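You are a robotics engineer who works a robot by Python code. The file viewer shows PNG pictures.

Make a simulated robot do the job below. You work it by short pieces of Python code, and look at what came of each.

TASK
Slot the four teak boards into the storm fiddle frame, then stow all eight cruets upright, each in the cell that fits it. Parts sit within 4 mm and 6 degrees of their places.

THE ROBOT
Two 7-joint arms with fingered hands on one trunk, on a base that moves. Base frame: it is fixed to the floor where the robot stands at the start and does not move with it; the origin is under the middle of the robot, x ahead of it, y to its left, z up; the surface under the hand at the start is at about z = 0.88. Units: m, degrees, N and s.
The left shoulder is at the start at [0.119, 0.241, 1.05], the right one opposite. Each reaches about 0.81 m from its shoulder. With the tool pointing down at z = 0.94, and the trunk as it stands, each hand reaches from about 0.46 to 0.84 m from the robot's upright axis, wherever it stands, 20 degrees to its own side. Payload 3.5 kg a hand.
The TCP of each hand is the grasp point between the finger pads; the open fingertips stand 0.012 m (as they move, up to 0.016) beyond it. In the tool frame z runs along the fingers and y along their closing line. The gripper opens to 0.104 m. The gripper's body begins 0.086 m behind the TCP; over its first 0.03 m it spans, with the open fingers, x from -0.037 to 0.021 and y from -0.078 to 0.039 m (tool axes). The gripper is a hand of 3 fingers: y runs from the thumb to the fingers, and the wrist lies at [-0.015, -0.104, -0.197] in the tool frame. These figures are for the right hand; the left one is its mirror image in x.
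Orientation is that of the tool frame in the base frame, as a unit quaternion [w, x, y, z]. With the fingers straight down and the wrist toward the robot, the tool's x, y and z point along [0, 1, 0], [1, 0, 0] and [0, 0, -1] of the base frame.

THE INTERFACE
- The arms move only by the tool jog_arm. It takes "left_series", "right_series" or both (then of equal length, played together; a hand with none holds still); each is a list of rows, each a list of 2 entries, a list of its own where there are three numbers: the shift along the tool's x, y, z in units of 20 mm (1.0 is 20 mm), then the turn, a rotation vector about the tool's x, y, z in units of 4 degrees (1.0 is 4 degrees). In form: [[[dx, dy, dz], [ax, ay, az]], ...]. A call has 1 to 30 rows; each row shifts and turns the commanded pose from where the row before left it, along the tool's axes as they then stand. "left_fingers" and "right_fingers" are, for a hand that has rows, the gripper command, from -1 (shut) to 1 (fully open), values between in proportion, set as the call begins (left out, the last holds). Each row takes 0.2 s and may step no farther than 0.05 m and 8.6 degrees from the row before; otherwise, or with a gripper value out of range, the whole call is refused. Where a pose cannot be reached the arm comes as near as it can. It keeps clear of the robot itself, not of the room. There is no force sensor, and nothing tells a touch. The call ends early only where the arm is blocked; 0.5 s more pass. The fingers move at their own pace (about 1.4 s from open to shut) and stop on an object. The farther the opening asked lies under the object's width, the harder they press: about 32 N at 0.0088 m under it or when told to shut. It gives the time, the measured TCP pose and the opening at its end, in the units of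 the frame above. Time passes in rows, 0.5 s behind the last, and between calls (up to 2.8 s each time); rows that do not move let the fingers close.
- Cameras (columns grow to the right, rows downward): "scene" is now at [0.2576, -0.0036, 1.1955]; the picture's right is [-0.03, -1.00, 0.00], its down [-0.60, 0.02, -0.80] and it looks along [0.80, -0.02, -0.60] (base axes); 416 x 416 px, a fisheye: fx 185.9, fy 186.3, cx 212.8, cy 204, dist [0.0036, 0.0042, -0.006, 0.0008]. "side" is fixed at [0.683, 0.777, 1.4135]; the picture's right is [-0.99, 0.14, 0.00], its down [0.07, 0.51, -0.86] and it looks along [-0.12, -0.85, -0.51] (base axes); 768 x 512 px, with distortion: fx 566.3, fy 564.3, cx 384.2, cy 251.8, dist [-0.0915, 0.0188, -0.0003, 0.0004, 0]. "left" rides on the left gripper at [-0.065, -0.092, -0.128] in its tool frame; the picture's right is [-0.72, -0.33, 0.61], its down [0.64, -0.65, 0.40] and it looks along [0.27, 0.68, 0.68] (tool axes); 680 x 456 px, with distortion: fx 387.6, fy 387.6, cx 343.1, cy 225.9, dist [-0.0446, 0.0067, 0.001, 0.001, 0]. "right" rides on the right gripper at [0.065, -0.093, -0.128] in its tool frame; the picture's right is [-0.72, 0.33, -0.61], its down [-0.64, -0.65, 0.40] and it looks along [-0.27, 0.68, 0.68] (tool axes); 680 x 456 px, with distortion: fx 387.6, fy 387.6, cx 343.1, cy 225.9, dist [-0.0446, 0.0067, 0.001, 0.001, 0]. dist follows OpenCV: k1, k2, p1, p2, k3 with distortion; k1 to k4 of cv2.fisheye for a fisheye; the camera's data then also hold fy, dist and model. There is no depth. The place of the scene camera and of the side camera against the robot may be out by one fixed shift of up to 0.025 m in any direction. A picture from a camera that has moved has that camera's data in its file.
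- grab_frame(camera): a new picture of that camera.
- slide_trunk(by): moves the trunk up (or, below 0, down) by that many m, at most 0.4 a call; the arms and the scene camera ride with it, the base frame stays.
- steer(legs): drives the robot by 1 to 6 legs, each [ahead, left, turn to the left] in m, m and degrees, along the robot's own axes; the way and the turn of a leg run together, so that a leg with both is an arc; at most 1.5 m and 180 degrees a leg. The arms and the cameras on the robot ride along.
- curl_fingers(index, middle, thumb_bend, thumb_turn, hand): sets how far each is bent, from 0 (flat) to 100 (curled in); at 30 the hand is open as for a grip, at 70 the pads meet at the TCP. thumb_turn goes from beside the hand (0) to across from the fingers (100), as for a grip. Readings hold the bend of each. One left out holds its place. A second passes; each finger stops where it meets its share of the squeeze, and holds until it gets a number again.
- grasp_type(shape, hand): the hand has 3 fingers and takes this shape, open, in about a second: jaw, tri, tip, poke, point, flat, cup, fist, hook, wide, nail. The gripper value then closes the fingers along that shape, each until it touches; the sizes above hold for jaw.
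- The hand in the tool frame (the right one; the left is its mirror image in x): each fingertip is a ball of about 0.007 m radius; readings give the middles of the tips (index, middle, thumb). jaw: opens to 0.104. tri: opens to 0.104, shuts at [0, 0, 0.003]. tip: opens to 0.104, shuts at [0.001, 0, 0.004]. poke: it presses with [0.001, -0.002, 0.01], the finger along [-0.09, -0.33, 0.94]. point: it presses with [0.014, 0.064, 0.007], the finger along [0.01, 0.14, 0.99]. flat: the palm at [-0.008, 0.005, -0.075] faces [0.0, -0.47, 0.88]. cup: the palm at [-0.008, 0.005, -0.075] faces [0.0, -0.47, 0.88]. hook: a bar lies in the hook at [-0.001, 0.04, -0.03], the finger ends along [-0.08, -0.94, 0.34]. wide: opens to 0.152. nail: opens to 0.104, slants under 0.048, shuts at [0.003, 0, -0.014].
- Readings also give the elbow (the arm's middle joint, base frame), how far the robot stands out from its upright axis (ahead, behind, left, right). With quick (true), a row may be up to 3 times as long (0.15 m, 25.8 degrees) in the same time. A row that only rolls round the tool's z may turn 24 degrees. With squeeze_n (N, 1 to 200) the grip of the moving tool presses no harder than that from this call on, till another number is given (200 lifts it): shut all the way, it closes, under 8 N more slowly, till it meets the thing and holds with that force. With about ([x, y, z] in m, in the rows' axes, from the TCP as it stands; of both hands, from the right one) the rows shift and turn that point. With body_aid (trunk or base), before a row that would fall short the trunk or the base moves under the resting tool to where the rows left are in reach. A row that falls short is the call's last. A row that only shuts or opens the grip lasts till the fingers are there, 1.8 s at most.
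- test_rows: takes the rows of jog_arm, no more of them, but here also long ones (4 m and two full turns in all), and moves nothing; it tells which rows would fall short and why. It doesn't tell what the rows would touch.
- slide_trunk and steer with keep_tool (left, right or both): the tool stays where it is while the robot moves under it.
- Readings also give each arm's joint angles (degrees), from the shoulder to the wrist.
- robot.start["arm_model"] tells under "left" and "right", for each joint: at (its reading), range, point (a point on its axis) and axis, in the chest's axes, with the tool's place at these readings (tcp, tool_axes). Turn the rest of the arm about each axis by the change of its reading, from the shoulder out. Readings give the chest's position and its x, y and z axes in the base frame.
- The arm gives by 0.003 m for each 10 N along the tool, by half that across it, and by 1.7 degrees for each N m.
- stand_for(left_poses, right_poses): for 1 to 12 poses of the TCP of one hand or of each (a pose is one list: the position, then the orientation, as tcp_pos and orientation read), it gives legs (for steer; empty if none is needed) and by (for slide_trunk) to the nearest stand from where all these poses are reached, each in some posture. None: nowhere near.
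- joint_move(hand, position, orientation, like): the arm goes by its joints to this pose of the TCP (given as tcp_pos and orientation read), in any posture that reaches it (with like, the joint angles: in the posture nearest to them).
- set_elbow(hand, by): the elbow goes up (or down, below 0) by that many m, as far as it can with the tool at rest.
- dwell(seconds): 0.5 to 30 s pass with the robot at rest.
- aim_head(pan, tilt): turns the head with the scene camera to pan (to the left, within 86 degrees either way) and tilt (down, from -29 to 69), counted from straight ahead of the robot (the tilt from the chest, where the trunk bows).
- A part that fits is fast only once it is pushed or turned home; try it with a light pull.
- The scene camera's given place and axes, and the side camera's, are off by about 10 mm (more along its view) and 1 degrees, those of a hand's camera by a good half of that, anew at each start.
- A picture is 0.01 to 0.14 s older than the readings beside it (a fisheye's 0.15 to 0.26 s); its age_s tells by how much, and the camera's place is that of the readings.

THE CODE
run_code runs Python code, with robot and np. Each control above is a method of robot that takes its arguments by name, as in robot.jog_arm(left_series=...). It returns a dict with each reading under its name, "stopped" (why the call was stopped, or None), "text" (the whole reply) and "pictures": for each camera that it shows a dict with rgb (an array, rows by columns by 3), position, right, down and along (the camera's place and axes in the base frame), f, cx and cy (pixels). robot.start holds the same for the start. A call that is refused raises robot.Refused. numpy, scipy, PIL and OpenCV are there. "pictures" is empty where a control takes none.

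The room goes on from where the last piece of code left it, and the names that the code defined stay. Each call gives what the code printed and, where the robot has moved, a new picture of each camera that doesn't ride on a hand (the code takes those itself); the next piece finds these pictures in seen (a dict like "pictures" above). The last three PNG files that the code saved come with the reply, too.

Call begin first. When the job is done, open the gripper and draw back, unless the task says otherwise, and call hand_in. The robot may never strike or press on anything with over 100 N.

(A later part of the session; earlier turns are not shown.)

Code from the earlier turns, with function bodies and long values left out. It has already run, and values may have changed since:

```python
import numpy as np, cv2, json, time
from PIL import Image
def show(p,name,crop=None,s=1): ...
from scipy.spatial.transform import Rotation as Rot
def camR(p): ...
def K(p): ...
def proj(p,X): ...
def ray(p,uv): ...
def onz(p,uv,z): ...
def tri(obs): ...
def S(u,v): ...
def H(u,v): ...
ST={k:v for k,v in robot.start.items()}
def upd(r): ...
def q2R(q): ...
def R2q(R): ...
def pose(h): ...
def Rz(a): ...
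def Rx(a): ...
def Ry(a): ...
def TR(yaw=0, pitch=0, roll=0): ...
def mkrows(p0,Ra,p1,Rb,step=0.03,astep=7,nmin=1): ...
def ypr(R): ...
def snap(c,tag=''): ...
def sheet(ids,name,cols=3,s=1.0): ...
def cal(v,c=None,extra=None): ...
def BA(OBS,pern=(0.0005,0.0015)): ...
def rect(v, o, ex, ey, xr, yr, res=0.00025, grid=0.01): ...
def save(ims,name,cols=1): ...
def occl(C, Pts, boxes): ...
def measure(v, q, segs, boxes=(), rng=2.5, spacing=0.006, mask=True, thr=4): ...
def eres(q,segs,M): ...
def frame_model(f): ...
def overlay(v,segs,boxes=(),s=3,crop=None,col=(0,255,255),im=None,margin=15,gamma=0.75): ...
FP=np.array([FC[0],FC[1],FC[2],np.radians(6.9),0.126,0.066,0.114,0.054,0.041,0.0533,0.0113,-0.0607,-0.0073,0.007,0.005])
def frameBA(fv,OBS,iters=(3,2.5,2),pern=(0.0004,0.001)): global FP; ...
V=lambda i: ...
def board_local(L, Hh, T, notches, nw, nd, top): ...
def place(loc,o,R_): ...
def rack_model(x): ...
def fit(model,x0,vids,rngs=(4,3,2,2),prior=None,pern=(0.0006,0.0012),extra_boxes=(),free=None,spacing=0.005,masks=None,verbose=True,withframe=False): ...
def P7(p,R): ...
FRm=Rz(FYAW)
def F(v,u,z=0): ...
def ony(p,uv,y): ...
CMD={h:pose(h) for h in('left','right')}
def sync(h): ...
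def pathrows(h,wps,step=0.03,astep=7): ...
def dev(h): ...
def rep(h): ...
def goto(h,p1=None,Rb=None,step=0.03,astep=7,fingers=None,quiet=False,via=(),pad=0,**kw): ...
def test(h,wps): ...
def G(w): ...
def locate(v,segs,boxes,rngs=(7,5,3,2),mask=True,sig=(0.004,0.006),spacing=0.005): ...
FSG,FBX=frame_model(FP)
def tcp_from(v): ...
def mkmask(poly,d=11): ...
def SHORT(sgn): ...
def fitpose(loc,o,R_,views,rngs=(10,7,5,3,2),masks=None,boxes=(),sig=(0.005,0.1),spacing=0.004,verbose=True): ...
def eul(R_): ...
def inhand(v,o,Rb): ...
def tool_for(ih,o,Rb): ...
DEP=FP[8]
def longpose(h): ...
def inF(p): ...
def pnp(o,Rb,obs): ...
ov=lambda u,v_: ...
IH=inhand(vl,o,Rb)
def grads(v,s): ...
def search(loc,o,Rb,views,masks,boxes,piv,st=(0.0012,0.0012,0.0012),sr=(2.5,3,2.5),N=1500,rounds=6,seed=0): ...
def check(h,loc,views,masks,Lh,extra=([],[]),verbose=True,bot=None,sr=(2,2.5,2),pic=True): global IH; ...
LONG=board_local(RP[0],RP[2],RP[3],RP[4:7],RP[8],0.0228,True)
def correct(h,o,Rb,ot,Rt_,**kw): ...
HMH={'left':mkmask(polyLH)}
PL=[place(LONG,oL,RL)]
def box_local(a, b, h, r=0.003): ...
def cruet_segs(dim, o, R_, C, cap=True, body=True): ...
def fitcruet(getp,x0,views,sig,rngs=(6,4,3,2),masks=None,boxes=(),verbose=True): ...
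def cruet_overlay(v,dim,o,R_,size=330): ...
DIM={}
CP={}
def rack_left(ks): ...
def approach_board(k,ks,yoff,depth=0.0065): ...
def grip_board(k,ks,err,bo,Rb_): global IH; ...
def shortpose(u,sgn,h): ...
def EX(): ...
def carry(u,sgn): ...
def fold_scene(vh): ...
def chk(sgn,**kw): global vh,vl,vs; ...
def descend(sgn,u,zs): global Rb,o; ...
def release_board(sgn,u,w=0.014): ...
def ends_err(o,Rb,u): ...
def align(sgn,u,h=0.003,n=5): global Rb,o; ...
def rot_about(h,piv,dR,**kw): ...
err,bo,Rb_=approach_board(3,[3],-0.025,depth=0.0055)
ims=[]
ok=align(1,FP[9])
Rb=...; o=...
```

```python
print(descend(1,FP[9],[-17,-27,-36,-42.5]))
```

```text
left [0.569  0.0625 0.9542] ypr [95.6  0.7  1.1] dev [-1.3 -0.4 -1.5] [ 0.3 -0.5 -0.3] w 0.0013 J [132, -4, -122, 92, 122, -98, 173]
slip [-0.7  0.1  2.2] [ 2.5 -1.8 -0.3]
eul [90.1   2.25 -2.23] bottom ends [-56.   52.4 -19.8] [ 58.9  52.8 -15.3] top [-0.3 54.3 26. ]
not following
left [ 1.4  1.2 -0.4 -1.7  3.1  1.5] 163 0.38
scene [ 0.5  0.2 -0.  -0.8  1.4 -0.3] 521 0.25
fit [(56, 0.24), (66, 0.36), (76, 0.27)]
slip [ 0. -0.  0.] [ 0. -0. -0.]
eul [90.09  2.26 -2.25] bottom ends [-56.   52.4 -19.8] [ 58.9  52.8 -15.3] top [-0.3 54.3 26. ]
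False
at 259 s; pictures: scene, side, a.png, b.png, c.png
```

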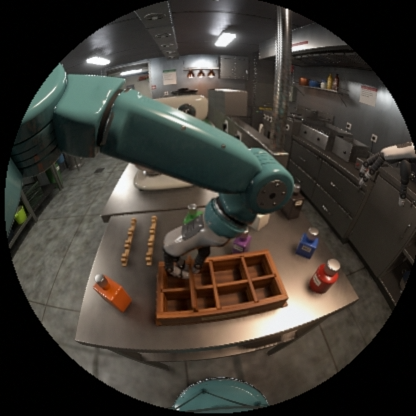

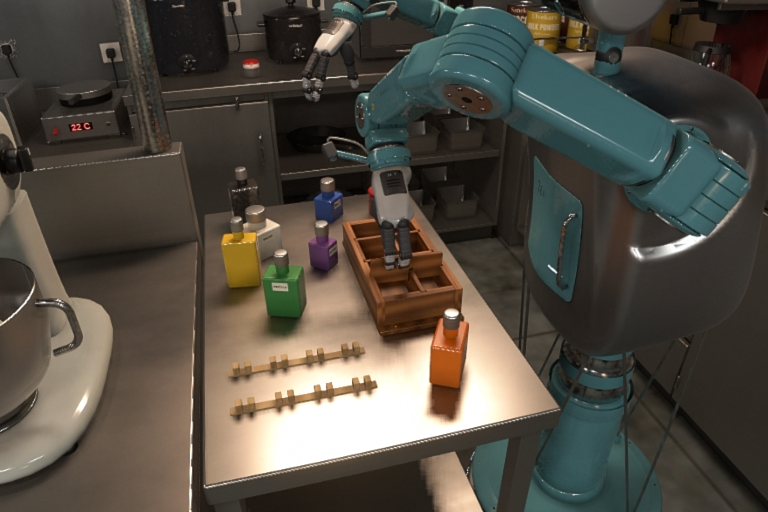

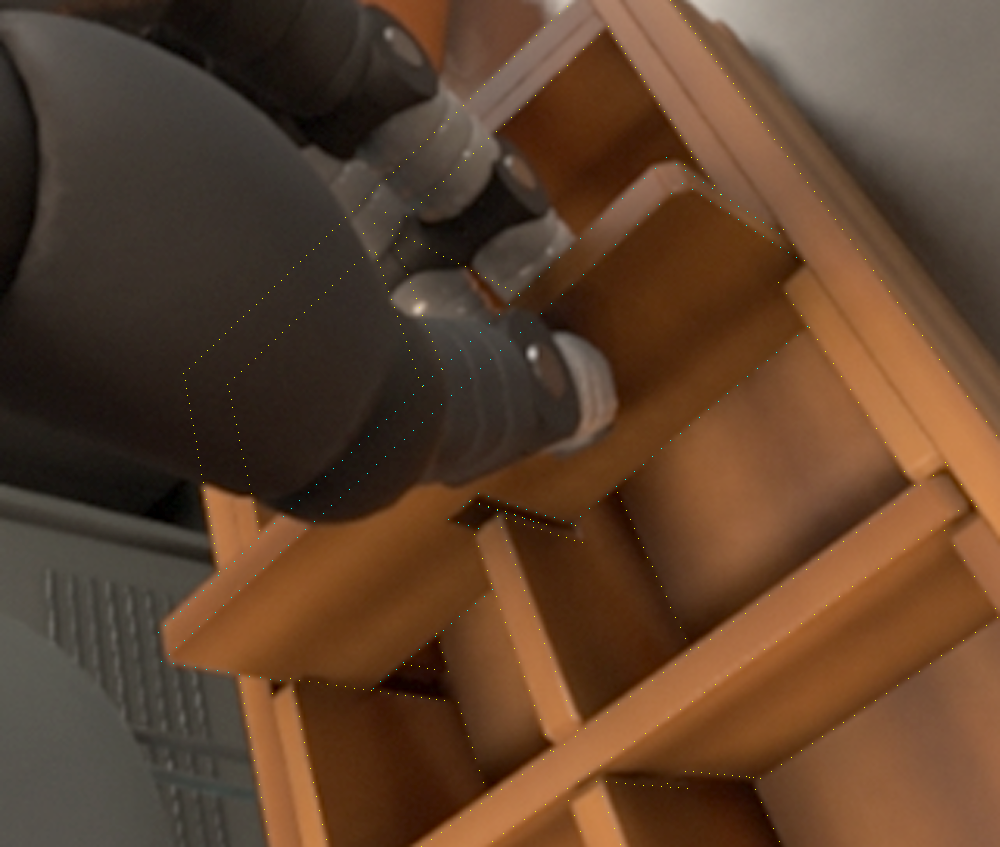

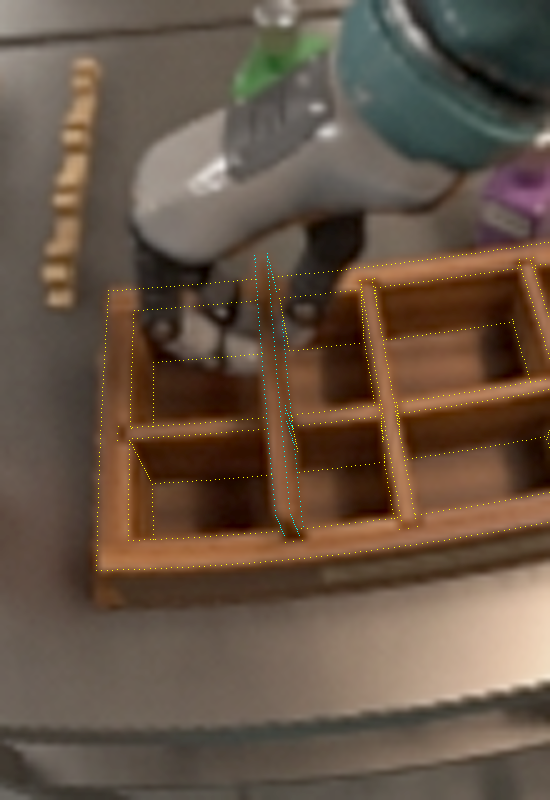

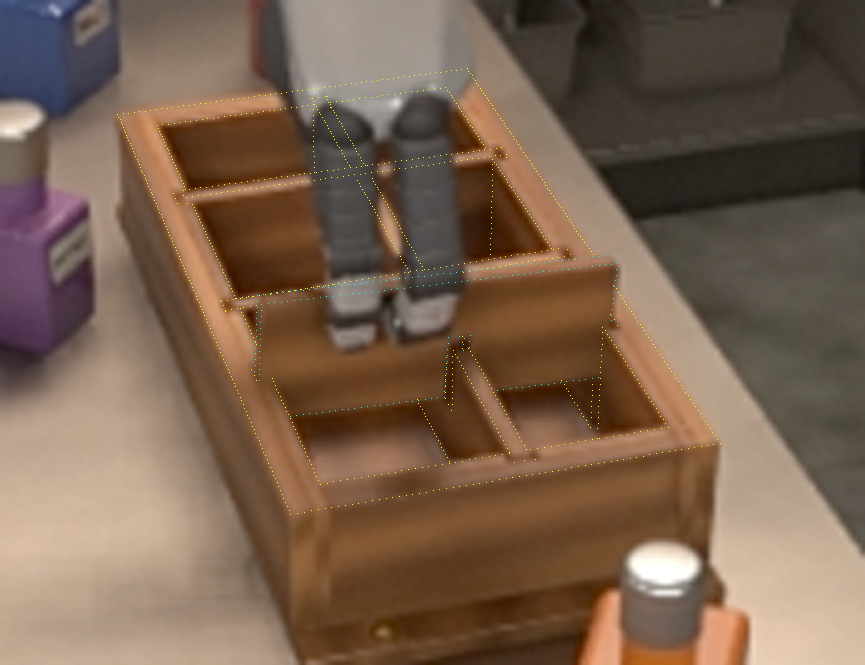

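```python
ot,Rt_=shortpose(FP[9],1,-0.018)
correct('left',o,Rb,ot,Rt_,step=0.001,astep=0.5,pad=2)
o,Rb=chk(1,sr=(1.5,2,2),pic=False,verbose=False)
print(descend(1,FP[9],[-27,-36,-42.5]))
```

```text
left [0.5698 0.061  0.9516] ypr [95.3  2.8  3.4] dev [-0.9 -0.5 -2.7] [ 0.1 -0.4 -0.4] w 0.0015 J [128, -4, -119, 88, 120, -103, 172]
slip [ 0.8  0.4 -1.4] [-0.7 -0.3 -0.2]
eul [90.12 -0.65 -0.29] bottom ends [-57.5  52.5 -17.9] [ 57.5  52.7 -17.4] top [-0.2 52.1 26. ]
left [0.5703 0.062  0.943 ] ypr [95.2  2.8  3.3] dev [-0.4  0.4 -2. ] [ 0.1 -0.5 -0.5] w 0.0013 J [128, -5, -120, 88, 120, -102, 173]
slip [ 0.2 -1.6  0.9] [ 0.3 -1.1  0.7]
eul [89.22 -0.23 -1.54] bottom ends [-56.   53.2 -27.8] [ 58.9  51.6 -24.7] top [ 0.3 52.2 17.4]
left [0.5688 0.0625 0.9334] ypr [95.3  2.8  3.4] dev [-0.8  0.8 -1.9] [ 0.1 -0.4 -0.4] w 0.0013 J [128, -6, -122, 89, 120, -100, 173]
slip [-1.8 -0.3 -1.3] [-5.5 -0.1 -0.4]
eul [89.46 -5.7  -1.59] bottom ends [-56.9  57.4 -37.2] [ 58.  56. -34.] top [-0.7 52.4  7.8]
not following
left [ 0.   0.7 -0.3 -1.2  1.3  1.6] 154 0.38
scene [ 0.2  0.2 -0.  -0.2  0.4 -0.6] 534 0.27
fit [(27, 0.22), (60, 0.56), (71, 0.46)]
slip [-0.1 -0.  -0. ] [-0.4  0.1 -0.1]
eul [89.54 -6.06 -1.55] bottom ends [-56.9  57.5 -37.1] [ 58.   56.3 -34. ] top [-0.7 52.3  7.9]
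False
at 264 s; pictures: scene, side, a.png, b.png, c.png
```

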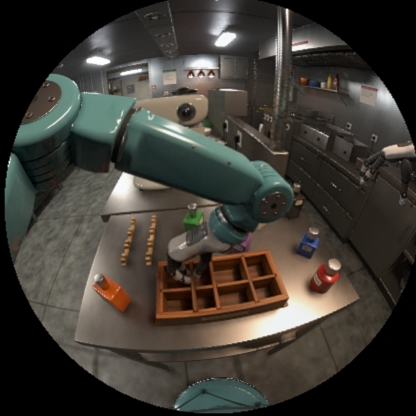

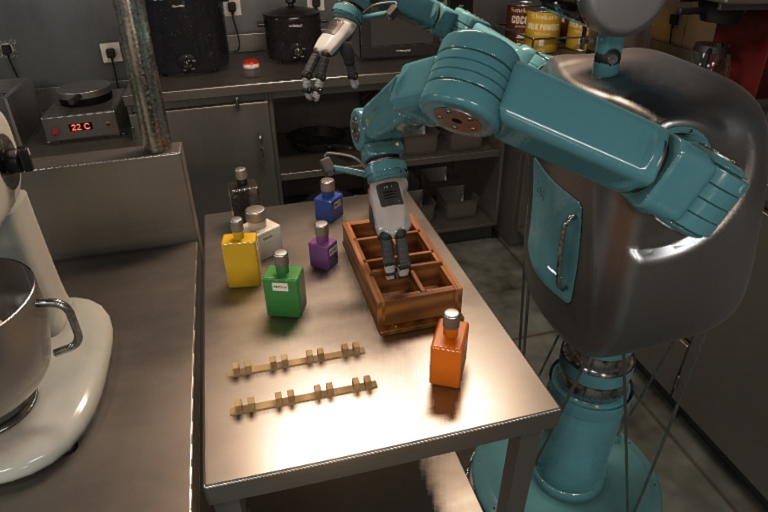

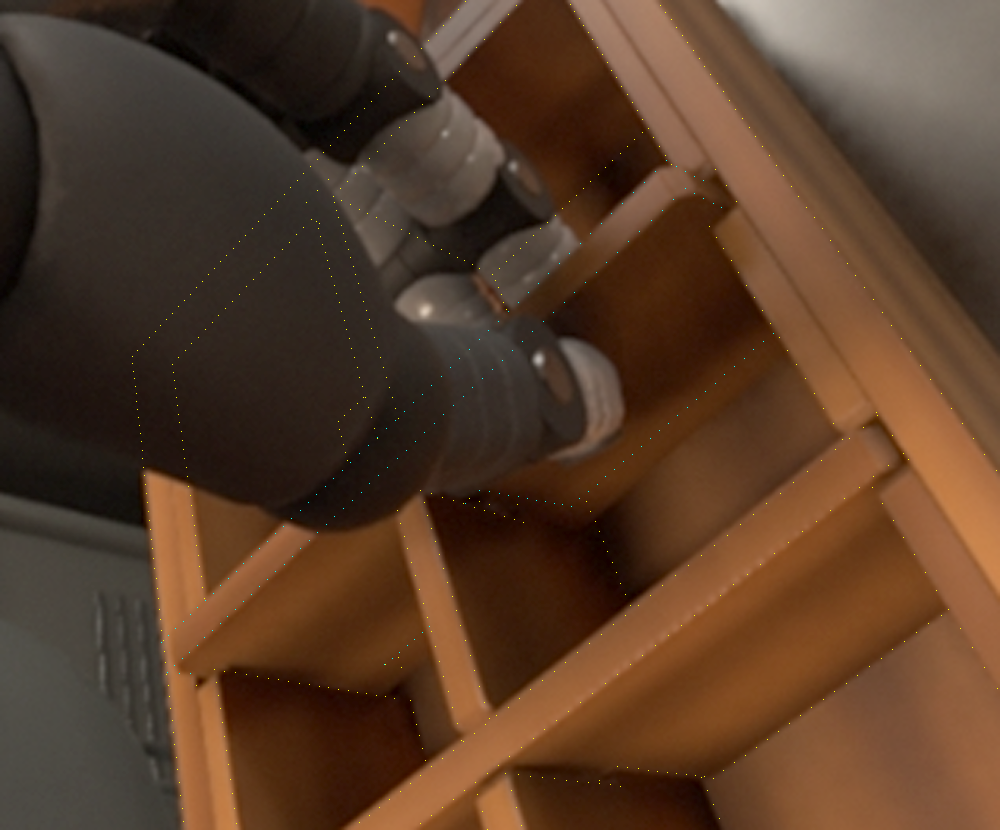

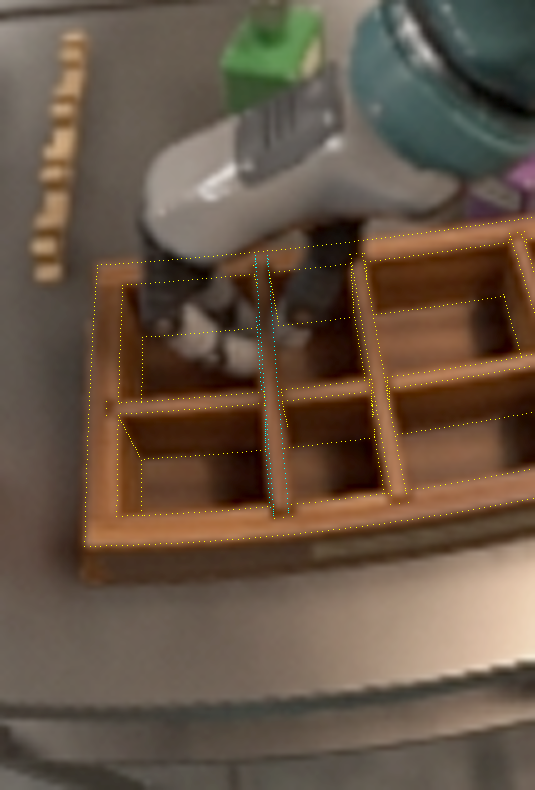

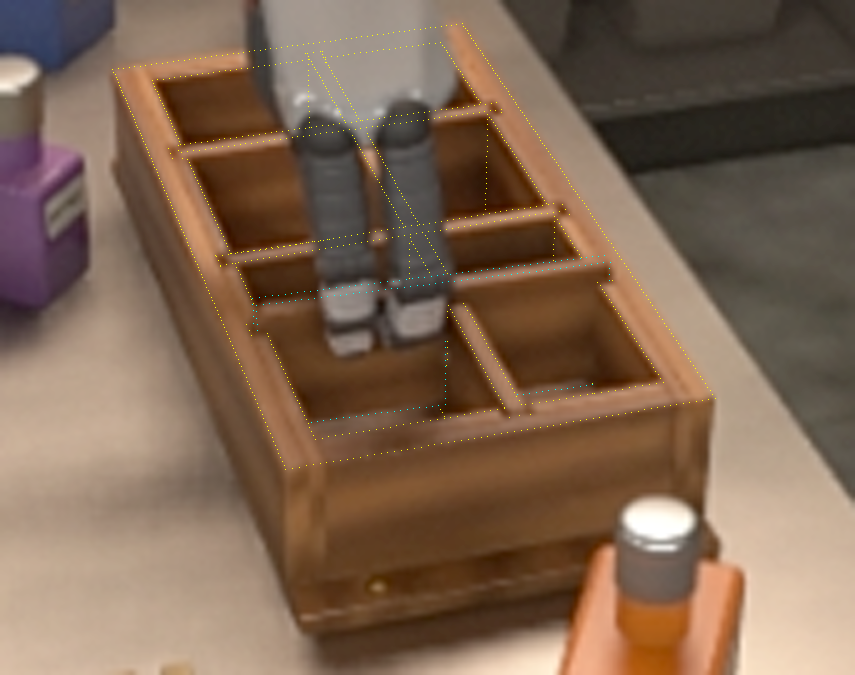

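```python
goto('left',CMD['left'][0]+[0,0,-0.006],step=0.0015,pad=1)
release_board(1,FP[9],w=0.012)
goto('left',[0.56,0.04,1.04],TR(7,-5),pad=1,squeeze_n=200)
vl=snap('left'); show(vl,'a',None,2)
```

```text
left [0.5683 0.0624 0.9283] ypr [95.3  2.8  3.4] dev [-1.3  0.7 -1. ] [ 0.1 -0.4 -0.4] w 0.0013 J [127, -6, -122, 89, 120, -100, 173]
left [0.5674 0.0609 0.9856] ypr [95.4  2.8  3.4] dev [-2.2 -0.8 -2.2] [ 0.1 -0.4 -0.3] w 0.009 J [130, -2, -114, 88, 120, -109, 173]
fit [(68, 0.57), (71, 0.48), (49, 0.07)]
placed [-0.5758 52.6462  0.3   ] [90.1  -0.43  0.22]
left [0.5582 0.04   1.0377] ypr [ 6.4 -4.5  0.2] dev [-1.8  0.  -2.3] [ 0.2 -0.5 -0.6] w 0.009 J [138, 20, -102, 122, 89, -82, 107]
at 275 s; pictures: scene, side, b.png, a.png
```

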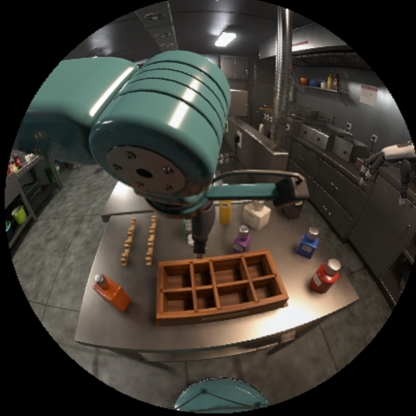

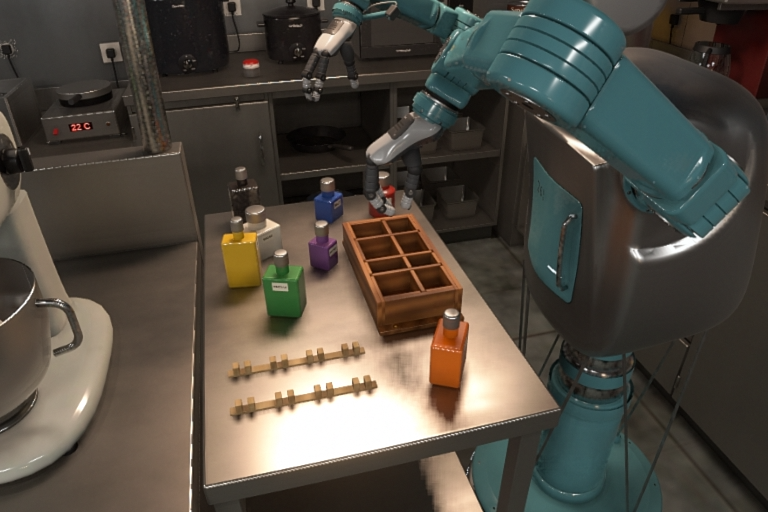

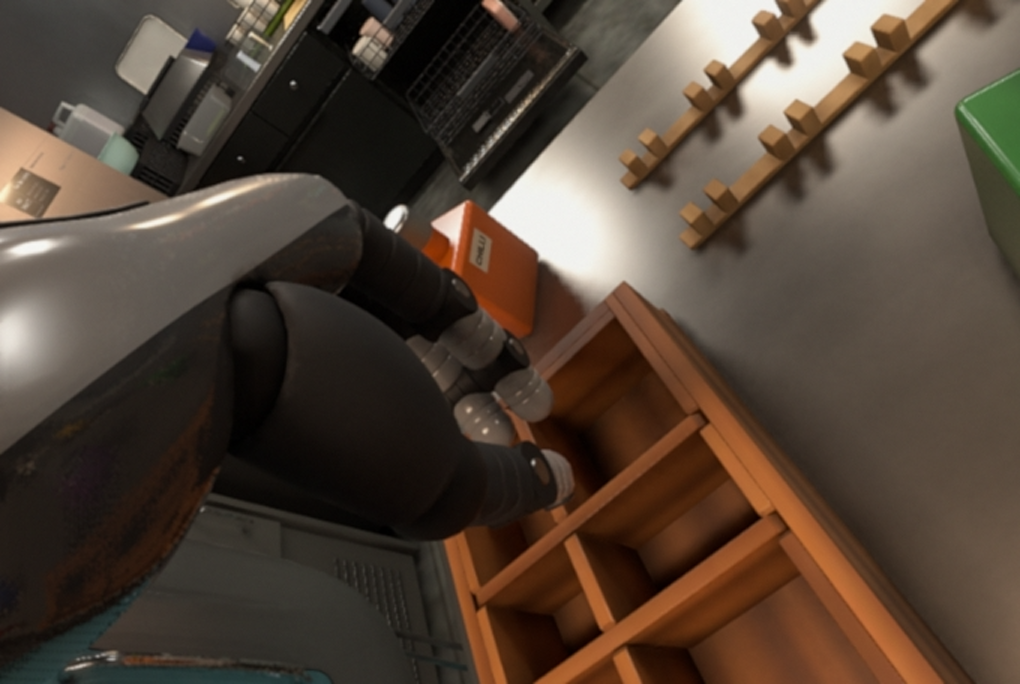

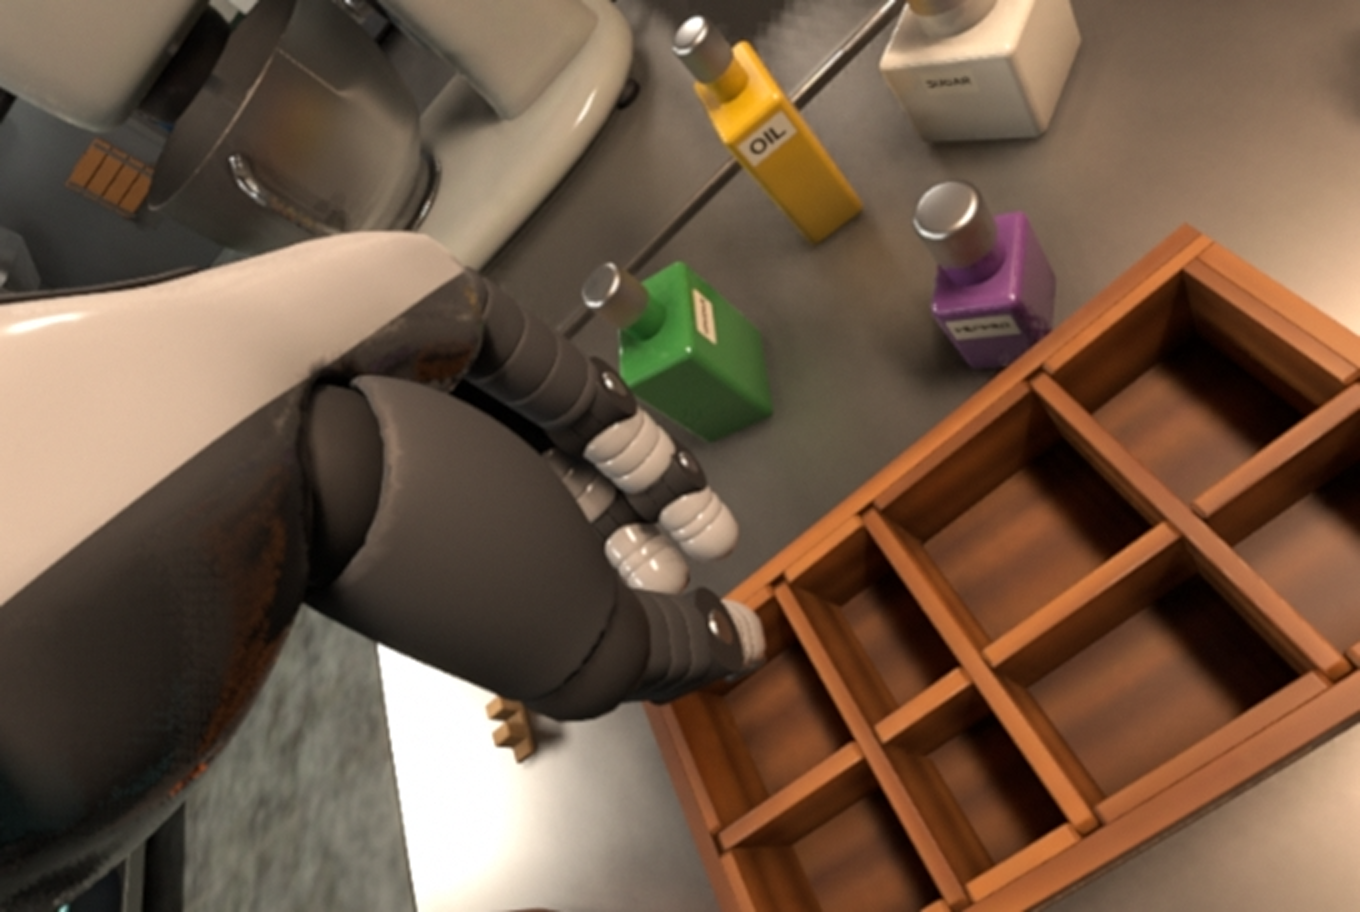

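```python
goto('left',[0.66,0.30,1.10],TR(0),quiet=True)
goto('right',[0.62,-0.10,1.06],TR(20,-5),fingers=G(0.055),pad=2)
vr=snap('right'); vs=snap('side'); vh=snap('scene')
polyRH=[(680,205),(600,190),(520,150),(480,146),(455,160),(400,190),(345,225),(335,255),(350,280),(385,285),(400,290),(370,325),(330,345),(290,375),(285,405),(330,415),(385,405),(415,410),(480,385),(540,335),(560,375),(640,456),(680,456)]
HMH['right']=mkmask(polyRH)
ex=EX()
for w_,m in((vl,HMH['left']),(vr,HMH['right']),(vh,True)): print(locate(w_,FSG,FBX+ex[1],mask=m,rngs=(5,3,2,1.5),sig=(0.002,0.004)))
BD=[(LONG,longpose(-DEP)),(SHORT(1),shortpose(FP[10],1,-DEP)),(SHORT(-1),shortpose(FP[11],-1,-DEP)),(SHORT(1),shortpose(FP[9],1,-DEP))]
def boards_check(views,masks,boxes=()):
    for j,(loc,(o_,R_)) in enumerate(BD):
        ob=[b for i,p_ in enumerate(PL) if i!=j for b in p_[1]]
        o2,R2=fitpose(loc,o_,R_,views,rngs=(3,2,1.5),masks=masks,boxes=FBX+ob+list(boxes),sig=(0.002,0.02)); print(j,np.round(inF(o2),1),eul(FRm.T@R2))
boards_check([vl,vr,vs],[HMH['left'],HMH['right'],True])
im=vr['rgb'].copy(); cv2.polylines(im,[np.array(polyRH)],True,(0,255,0),1); Image.fromarray(cv2.resize(im,None,fx=2,fy=2,interpolation=cv2.INTER_CUBIC)).save('a.png')
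show(vs,'b',(330,200,480,340),7)
```

```text
right [ 0.6206 -0.1001  1.0626] ypr [20.  -5.   0.1] dev [ 0.6 -0.1  2.6] [ 0.1  0.  -0. ] w 0.0541 J [134, 38, -101, 116, 90, -71, 60]
(array([-0.    ,  0.0005, -0.0002, -0.0022,  0.001 ,  0.0016]), 206, 0.1)
(array([ 0.    , -0.001 ,  0.0009,  0.0003, -0.001 ,  0.0006]), 185, 0.11)
(array([ 0.0004,  0.0013, -0.    , -0.002 ,  0.001 , -0.0003]), 335, 0.16)
fit [(150, 0.57), (99, 0.47), (107, 0.29)]
0 [-7.4  1.  -0.1] [-179.99   -0.42   -0.12]
fit [(76, 0.35), (48, 0.51), (53, 0.58)]
1 [-0.9 10.9  0.9] [89.83  0.24 -0.12]
fit [(76, 0.41), (77, 0.35), (26, 0.45)]
2 [  1.8 -60.5   0.1] [-89.78   0.14  -0.  ]
fit [(75, 0.33), (28, 0.54), (53, 0.07)]
3 [-1.1 53.   0.5] [89.93  0.25  0.17]
at 280 s; pictures: scene, side, a.png, b.png
```

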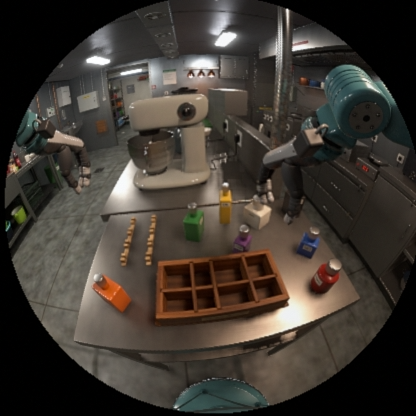

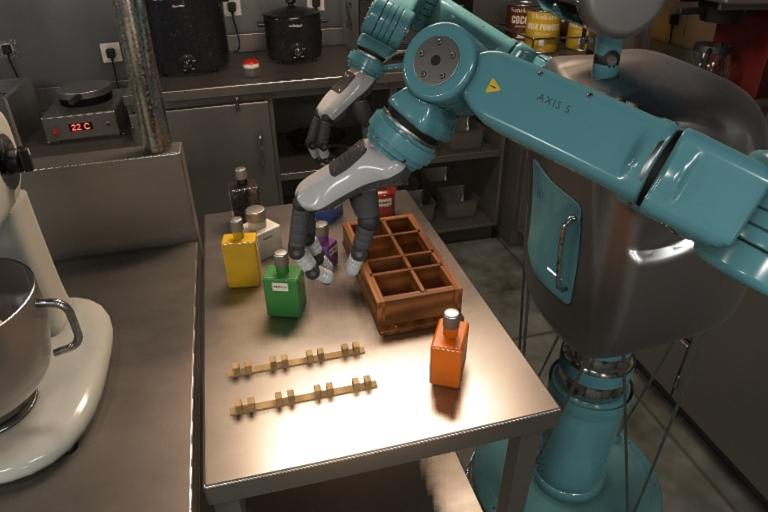

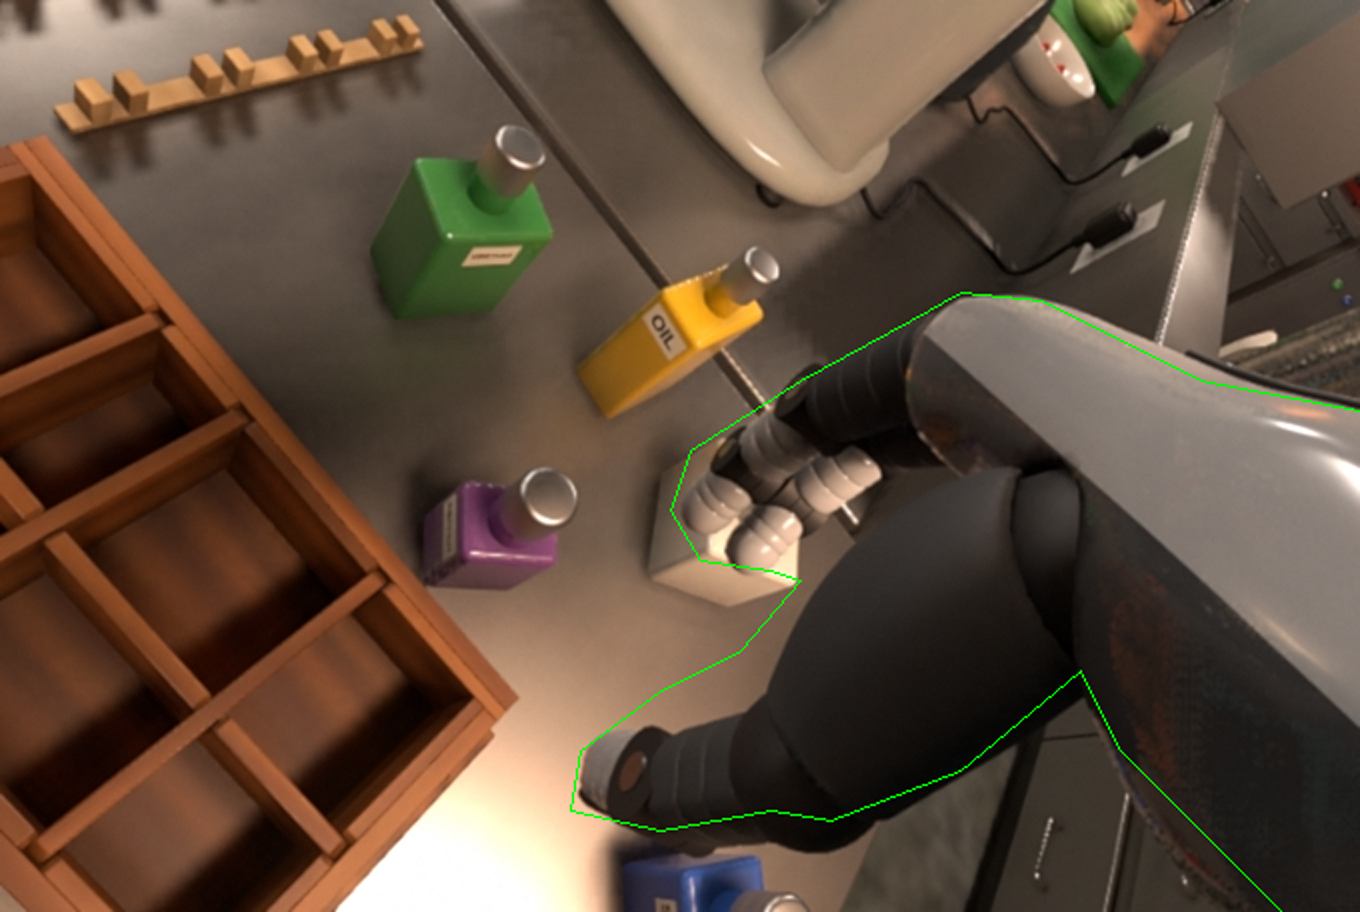

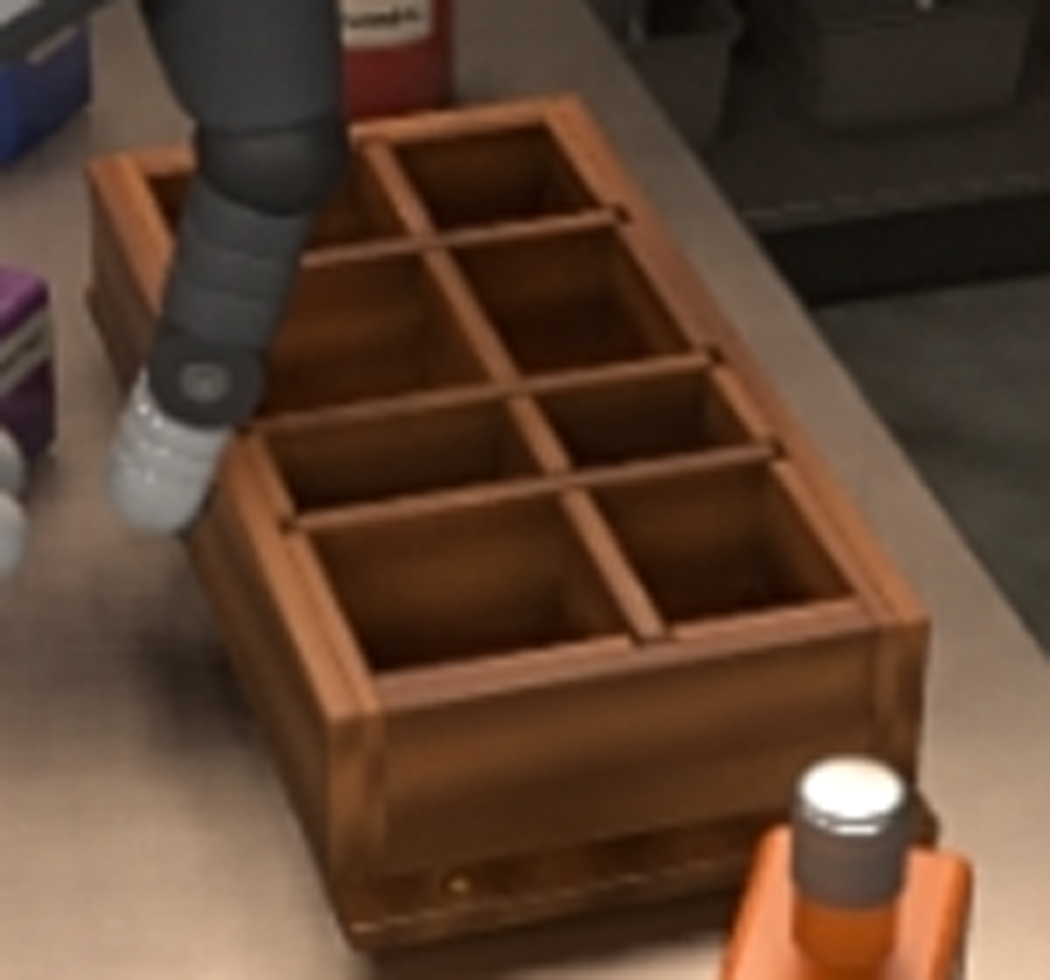

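```python
def handmask(v):
    h=v['cam']; q=cal(v,None,np.zeros(6)); T=v['tips']@v['R'].T+v['tcp']; U=proj(q,T); rr=[387*0.0095/np.linalg.norm(t-q['position']) for t in T]
    mir=(lambda P_:np.array(P_,float)) if h=='right' else (lambda P_:np.array([(693-u,w-24) for u,w in P_],float))
    m=np.zeros((456,680),np.uint8); circ=lambda u,r:u+r*np.c_[np.cos(np.arange(12)*np.pi/6),np.sin(np.arange(12)*np.pi/6)]
    cv2.fillPoly(m,[mir([(720,205),(600,178),(520,145),(480,143),(455,175),(470,225),(510,235),(540,335),(560,375),(640,490),(720,490)]).astype(np.int32)],1)
    tb=mir([(510,232),(470,240),(415,280),(540,335),(480,385)]); mid=(U[2]+mir([(480,330)])[0])/2+[0,22]
    for P_ in (np.vstack([tb,circ(U[2],rr[2]*1.15),circ(mid,38)]),np.vstack([mir([(480,143),(410,180),(470,240)]),circ(U[0],rr[0]),circ(U[1],rr[1]),circ(U[0]+mir([(3,-25)])[0]-mir([(0,0)])[0],rr[0]*0.8)])):
        cv2.fillConvexPoly(m,cv2.convexHull(P_.astype(np.int32)),1)
    return cv2.dilate(m,np.ones((5,5),np.uint8))>0
def MK(v): return handmask(v) if v['cam'] in('left','right') else True
vfar=(FP[12]+0.0026+FP[7])/2; vnear=(FP[12]-0.0026-FP[7])/2
uc=[(FP[9]+0.0026+FP[6])/2,(FP[9]+FP[10])/2,(FP[10]+FP[11])/2,(FP[11]-0.0026-FP[6])/2]
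CELL={'red':(vfar,uc[0],0),'yellow':(vfar,uc[1],0),'white':(vfar,uc[2],0),'soy':(vfar,uc[3],0),'green':(vnear,uc[0],-90),'purple':(vnear,uc[1],0),'orange':(vnear,uc[2],0),'blue':(vnear,uc[3],0)}
print(CELL)
DIM['red'][[2,4,5]]=[0.056,0.0885,0.021]; DIM['soy'][0]=0.054; DIM['yellow'][0]=0.0545
CP['orange']=(np.array([0.5193,0.2406,0.8805]),-20.)
for k in CP: CP[k]=(np.r_[CP[k][0][:2],0.8805],CP[k][1])
DIM['white'][4]=0.0893; DIM['yellow'][4]=0.121; DIM['green'][4]=0.1055; DIM['red'][4]=0.087
def cboxes(skip=()): return [b for k in CP if k not in skip for b in cruet_segs(DIM[k],CP[k][0],Rz(CP[k][1]),np.zeros(3))[2]]
def locviews(views,skip=(),more=(),verbose=True):
    ex=EX(); SG=np.concatenate([FSG]+ex[0]); BX=FBX+ex[1]+cboxes(skip)+list(more)
    for w in views:
        if w['cam']=='side': continue
        e,n,md=locate(w,SG,BX,rngs=(4,3,2,1.5),mask=MK(w),sig=(0.0012,0.002) if w['cam']!='scene' else(0.002,0.004))
        if n<60: w['extra']=np.zeros(6)
        if verbose: print(w['cam'],np.round(e*1000,1),n,md)
def cruet_pics(k,views,o,R_,name='a',size=440): save([cruet_overlay(v,DIM[k],o,R_,size) for v in views],name,len(views))
def find(k,views,rngs=(6,4,3,2)):
    o,yw=CP[k]; gp_=lambda x:(DIM[k],np.r_[x[:2],o[2]],Rz(np.degrees(x[2])))
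    x=fitcruet(gp_,np.r_[o[:2],np.radians(yw)],views,[0.003,0.003,0.05],rngs=rngs,masks=[MK(v) for v in views],boxes=FBX+cboxes([k]))
    print(k,'moved',np.round((x[:2]-o[:2])*1000,1),round(np.degrees(x[2])-yw,1)); CP[k]=(np.r_[x[:2],o[2]],np.degrees(x[2]))
    cruet_pics(k,views,CP[k][0],Rz(CP[k][1]))
def grasp_pose(h,k,yaw,pitch=0):
    R_=TR(yaw,pitch); cap=CP[k][0]+[0,0,DIM[k][4]-0.0105]
    return cap-R_@np.array([0.0015*(1 if h=='left' else -1),0,0.0037]),R_
def hover(h,k,yaw,via=(),pitch=0):
    p,R_=grasp_pose(h,k,yaw,pitch)
    t=test(h,list(via)+[(p+[0,0,0.08],R_),(p,R_)])
    if not t.startswith('every'): raise RuntimeError(t)
    goto(h,p+[0,0,0.08],R_,via=via,fingers=G(2*DIM[k][3]+0.02),quiet=True)
    goto(h,p+[0,0,0.035],R_,step=0.02,pad=3); print(ST[h+'_elbow'])
    views=[snap(h),snap('side'),snap('scene')]; locviews(views); find(k,views)
    im=views[0]['rgb'].copy(); m=handmask(views[0]); im[(m^(cv2.erode(m.astype(np.uint8),np.ones((3,3)))>0))]=(0,255,0); Image.fromarray(cv2.resize(im,None,fx=1.5,fy=1.5)).save('b.png')
hover('right','white',-25)
```

```text
{'red': (np.float64(0.024809929308245014), np.float64(0.0847778211828583), 0), 'yellow': (np.float64(0.024809929308245014), np.float64(0.031815069374264426), 0), 'white': (np.float64(0.024809929308245014), np.float64(-0.02513994182646511), 0), 'soy': (np.float64(0.024809929308245014), np.float64(-0.08894102665947853), 0), 'green': (np.float64(-0.031936233910698664), np.float64(0.0847778211828583), -90), 'purple': (np.float64(-0.031936233910698664), np.float64(0.031815069374264426), 0), 'orange': (np.float64(-0.031936233910698664), np.float64(-0.02513994182646511), 0), 'blue': (np.float64(-0.031936233910698664), np.float64(-0.08894102665947853), 0)}
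right [ 0.7878 -0.1142  0.9994] ypr [-24.8  -0.2   0.1] dev [1.9 0.3 1.4] [0.2 0.1 0.2] w 0.0541 J [124, 16, -113, 77, 78, -76, 88]
[0.5069, -0.2975, 1.2368]
numpy/_core/fromnumeric.py:3860: RuntimeWarning: Mean of empty slice.
  return _methods._mean(a, axis=axis, dtype=dtype,
numpy/_core/_methods.py:144: RuntimeWarning: invalid value encountered in scalar divide
  ret = ret.dtype.type(ret / rcount)
right [0. 0. 0. 0. 0. 0.] 0 nan
scene [ 0.3  1.1 -0.1 -2.5  0.6 -2. ] 635 0.27
[(69, 0.24), (45, 0.17), (28, 0.31)]
white moved [ 0.8 -0.9] -0.4
at 283 s; pictures: scene, side, a.png, b.png
```

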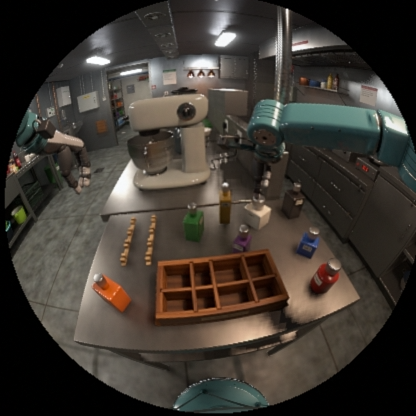

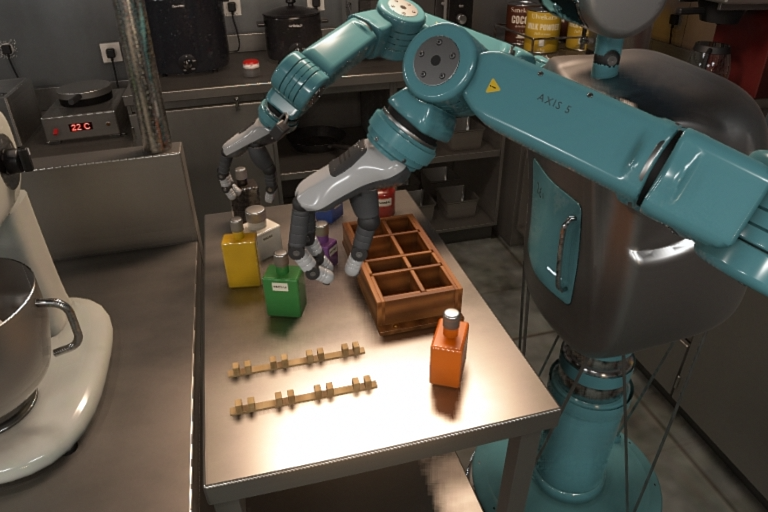

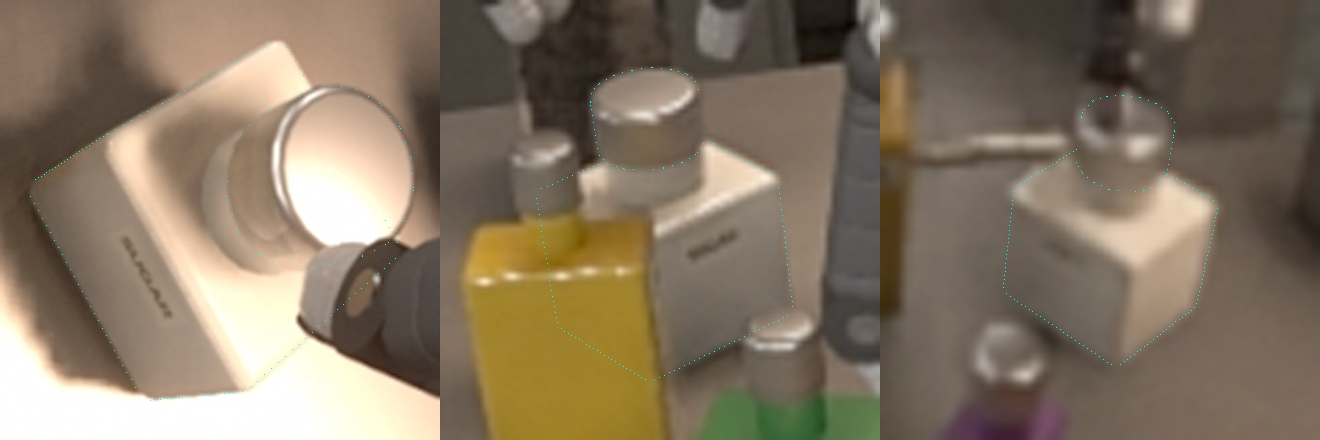

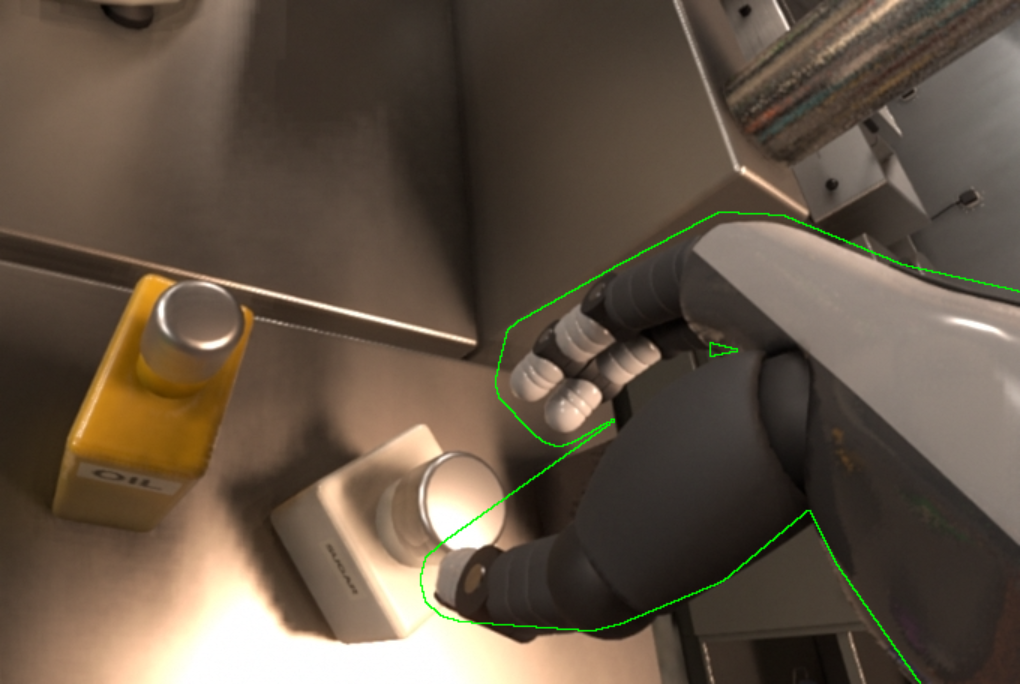

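```python
import warnings; warnings.filterwarnings('ignore')
def fit6(k,o,R_,views,rngs=(7,5,3,2),sig=(0.002,0.04),verbose=True,boxes=()):
    c0=o+R_@[0,0,DIM[k][4]-0.0105]
    def gp_(x):
        R2=Rot.from_rotvec(x[3:]).as_matrix()@R_; return DIM[k],c0+x[:3]-R2@[0,0,DIM[k][4]-0.0105],R2
    x=fitcruet(gp_,np.zeros(6),views,[sig[0]]*3+[sig[1]]*3,rngs=rngs,masks=[MK(v) for v in views],boxes=FBX+EX()[1]+cboxes([k])+list(boxes),verbose=verbose)
    return gp_(x)[1:]
def look(h,k,pic=True,other=False,rngs=(7,5,3,2),verbose=False,cams=('side','scene')):
    global IH,LV
    views=[snap(h)]+[snap(c_) for c_ in cams]; v=views[0]; LV=views
    o=v['tcp']+v['R']@IH[0]; R_=v['R']@IH[1]
    locviews(views,[k],cruet_segs(DIM[k],o,R_,np.zeros(3))[2],verbose=verbose)
    p_,Rt_=tcp_from(v); o=p_+Rt_@IH[0]; R_=Rt_@IH[1]
    o,R_=fit6(k,o,R_,views,rngs=rngs); ih=inhand(v,o,R_)
    print('slip',np.round((ih[0]-IH[0])*1000,1),np.round(Rot.from_matrix(ih[1]@IH[1].T).as_rotvec(degrees=True),1),'| bottom off cell',np.round(inF(o)-np.array([*CELL[k][:2],0])*1000,1),'eul',eul(FRm.T@R_)); IH=ih
    if pic: cruet_pics(k,views,o,R_)
    return o,R_
def pickup(h,k,yaw,pitch=0,sq=20):
    global IH
    p,R_=grasp_pose(h,k,yaw,pitch); d=dev(h)[0]/1000
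    goto(h,p-0.7*d,R_,step=0.008,pad=2)
    d=pose(h)[0]-p
    if np.linalg.norm(d)>0.002: goto(h,CMD[h][0]-0.6*d,pad=1)
    goto(h,fingers=-1,pad=6,squeeze_n=sq); print(ST[h+'_fingertips'])
    pt,Rt_=pose(h); IH=(Rt_.T@(CP[k][0]-pt),Rt_.T@Rz(CP[k][1]))
    goto(h,CMD[h][0]+[0,0,0.02],step=0.005,pad=2); print(ST[h+'_fingertips'])
    r=look(h,k); show(LV[0],'b',None,1.5); return r
o,Rb=pickup('right','white',-25)
```

```text
right [ 0.7872 -0.1151  0.9638] ypr [-24.8  -0.2   0.1] dev [1.7 0.6 1.8] [0.2 0.1 0.2] w 0.0541 J [120, 16, -114, 79, 74, -74, 91]
right [ 0.7874 -0.1149  0.9636] ypr [-24.8  -0.2   0.1] dev [1.9 0.8 1.6] [0.2 0.1 0.2] w 0.0273 J [120, 16, -114, 79, 74, -74, 91]
[[0.0053, 0.0188, 0.0047], [-0.0109, 0.0189, 0.0027], [0.0005, -0.0231, 0.0025]]
right [ 0.7874 -0.116   0.9848] ypr [-24.8  -0.2   0.1] dev [ 1.9 -0.3  2.8] [0.2 0.1 0.2] w 0.0271 J [122, 16, -114, 78, 76, -74, 90]
[[0.0053, 0.0188, 0.0047], [-0.0109, 0.0189, 0.0027], [0.0005, -0.0231, 0.0025]]
[(56, 0.14), (53, 0.32), (36, 0.14)]
slip [ 0.3 -1.8  1.3] [0.  0.1 0.3] | bottom off cell [ 190.3 -125.5  -31.4] eul [-58.16   0.07   0.08]
at 289 s; pictures: scene, side, a.png, b.png
```

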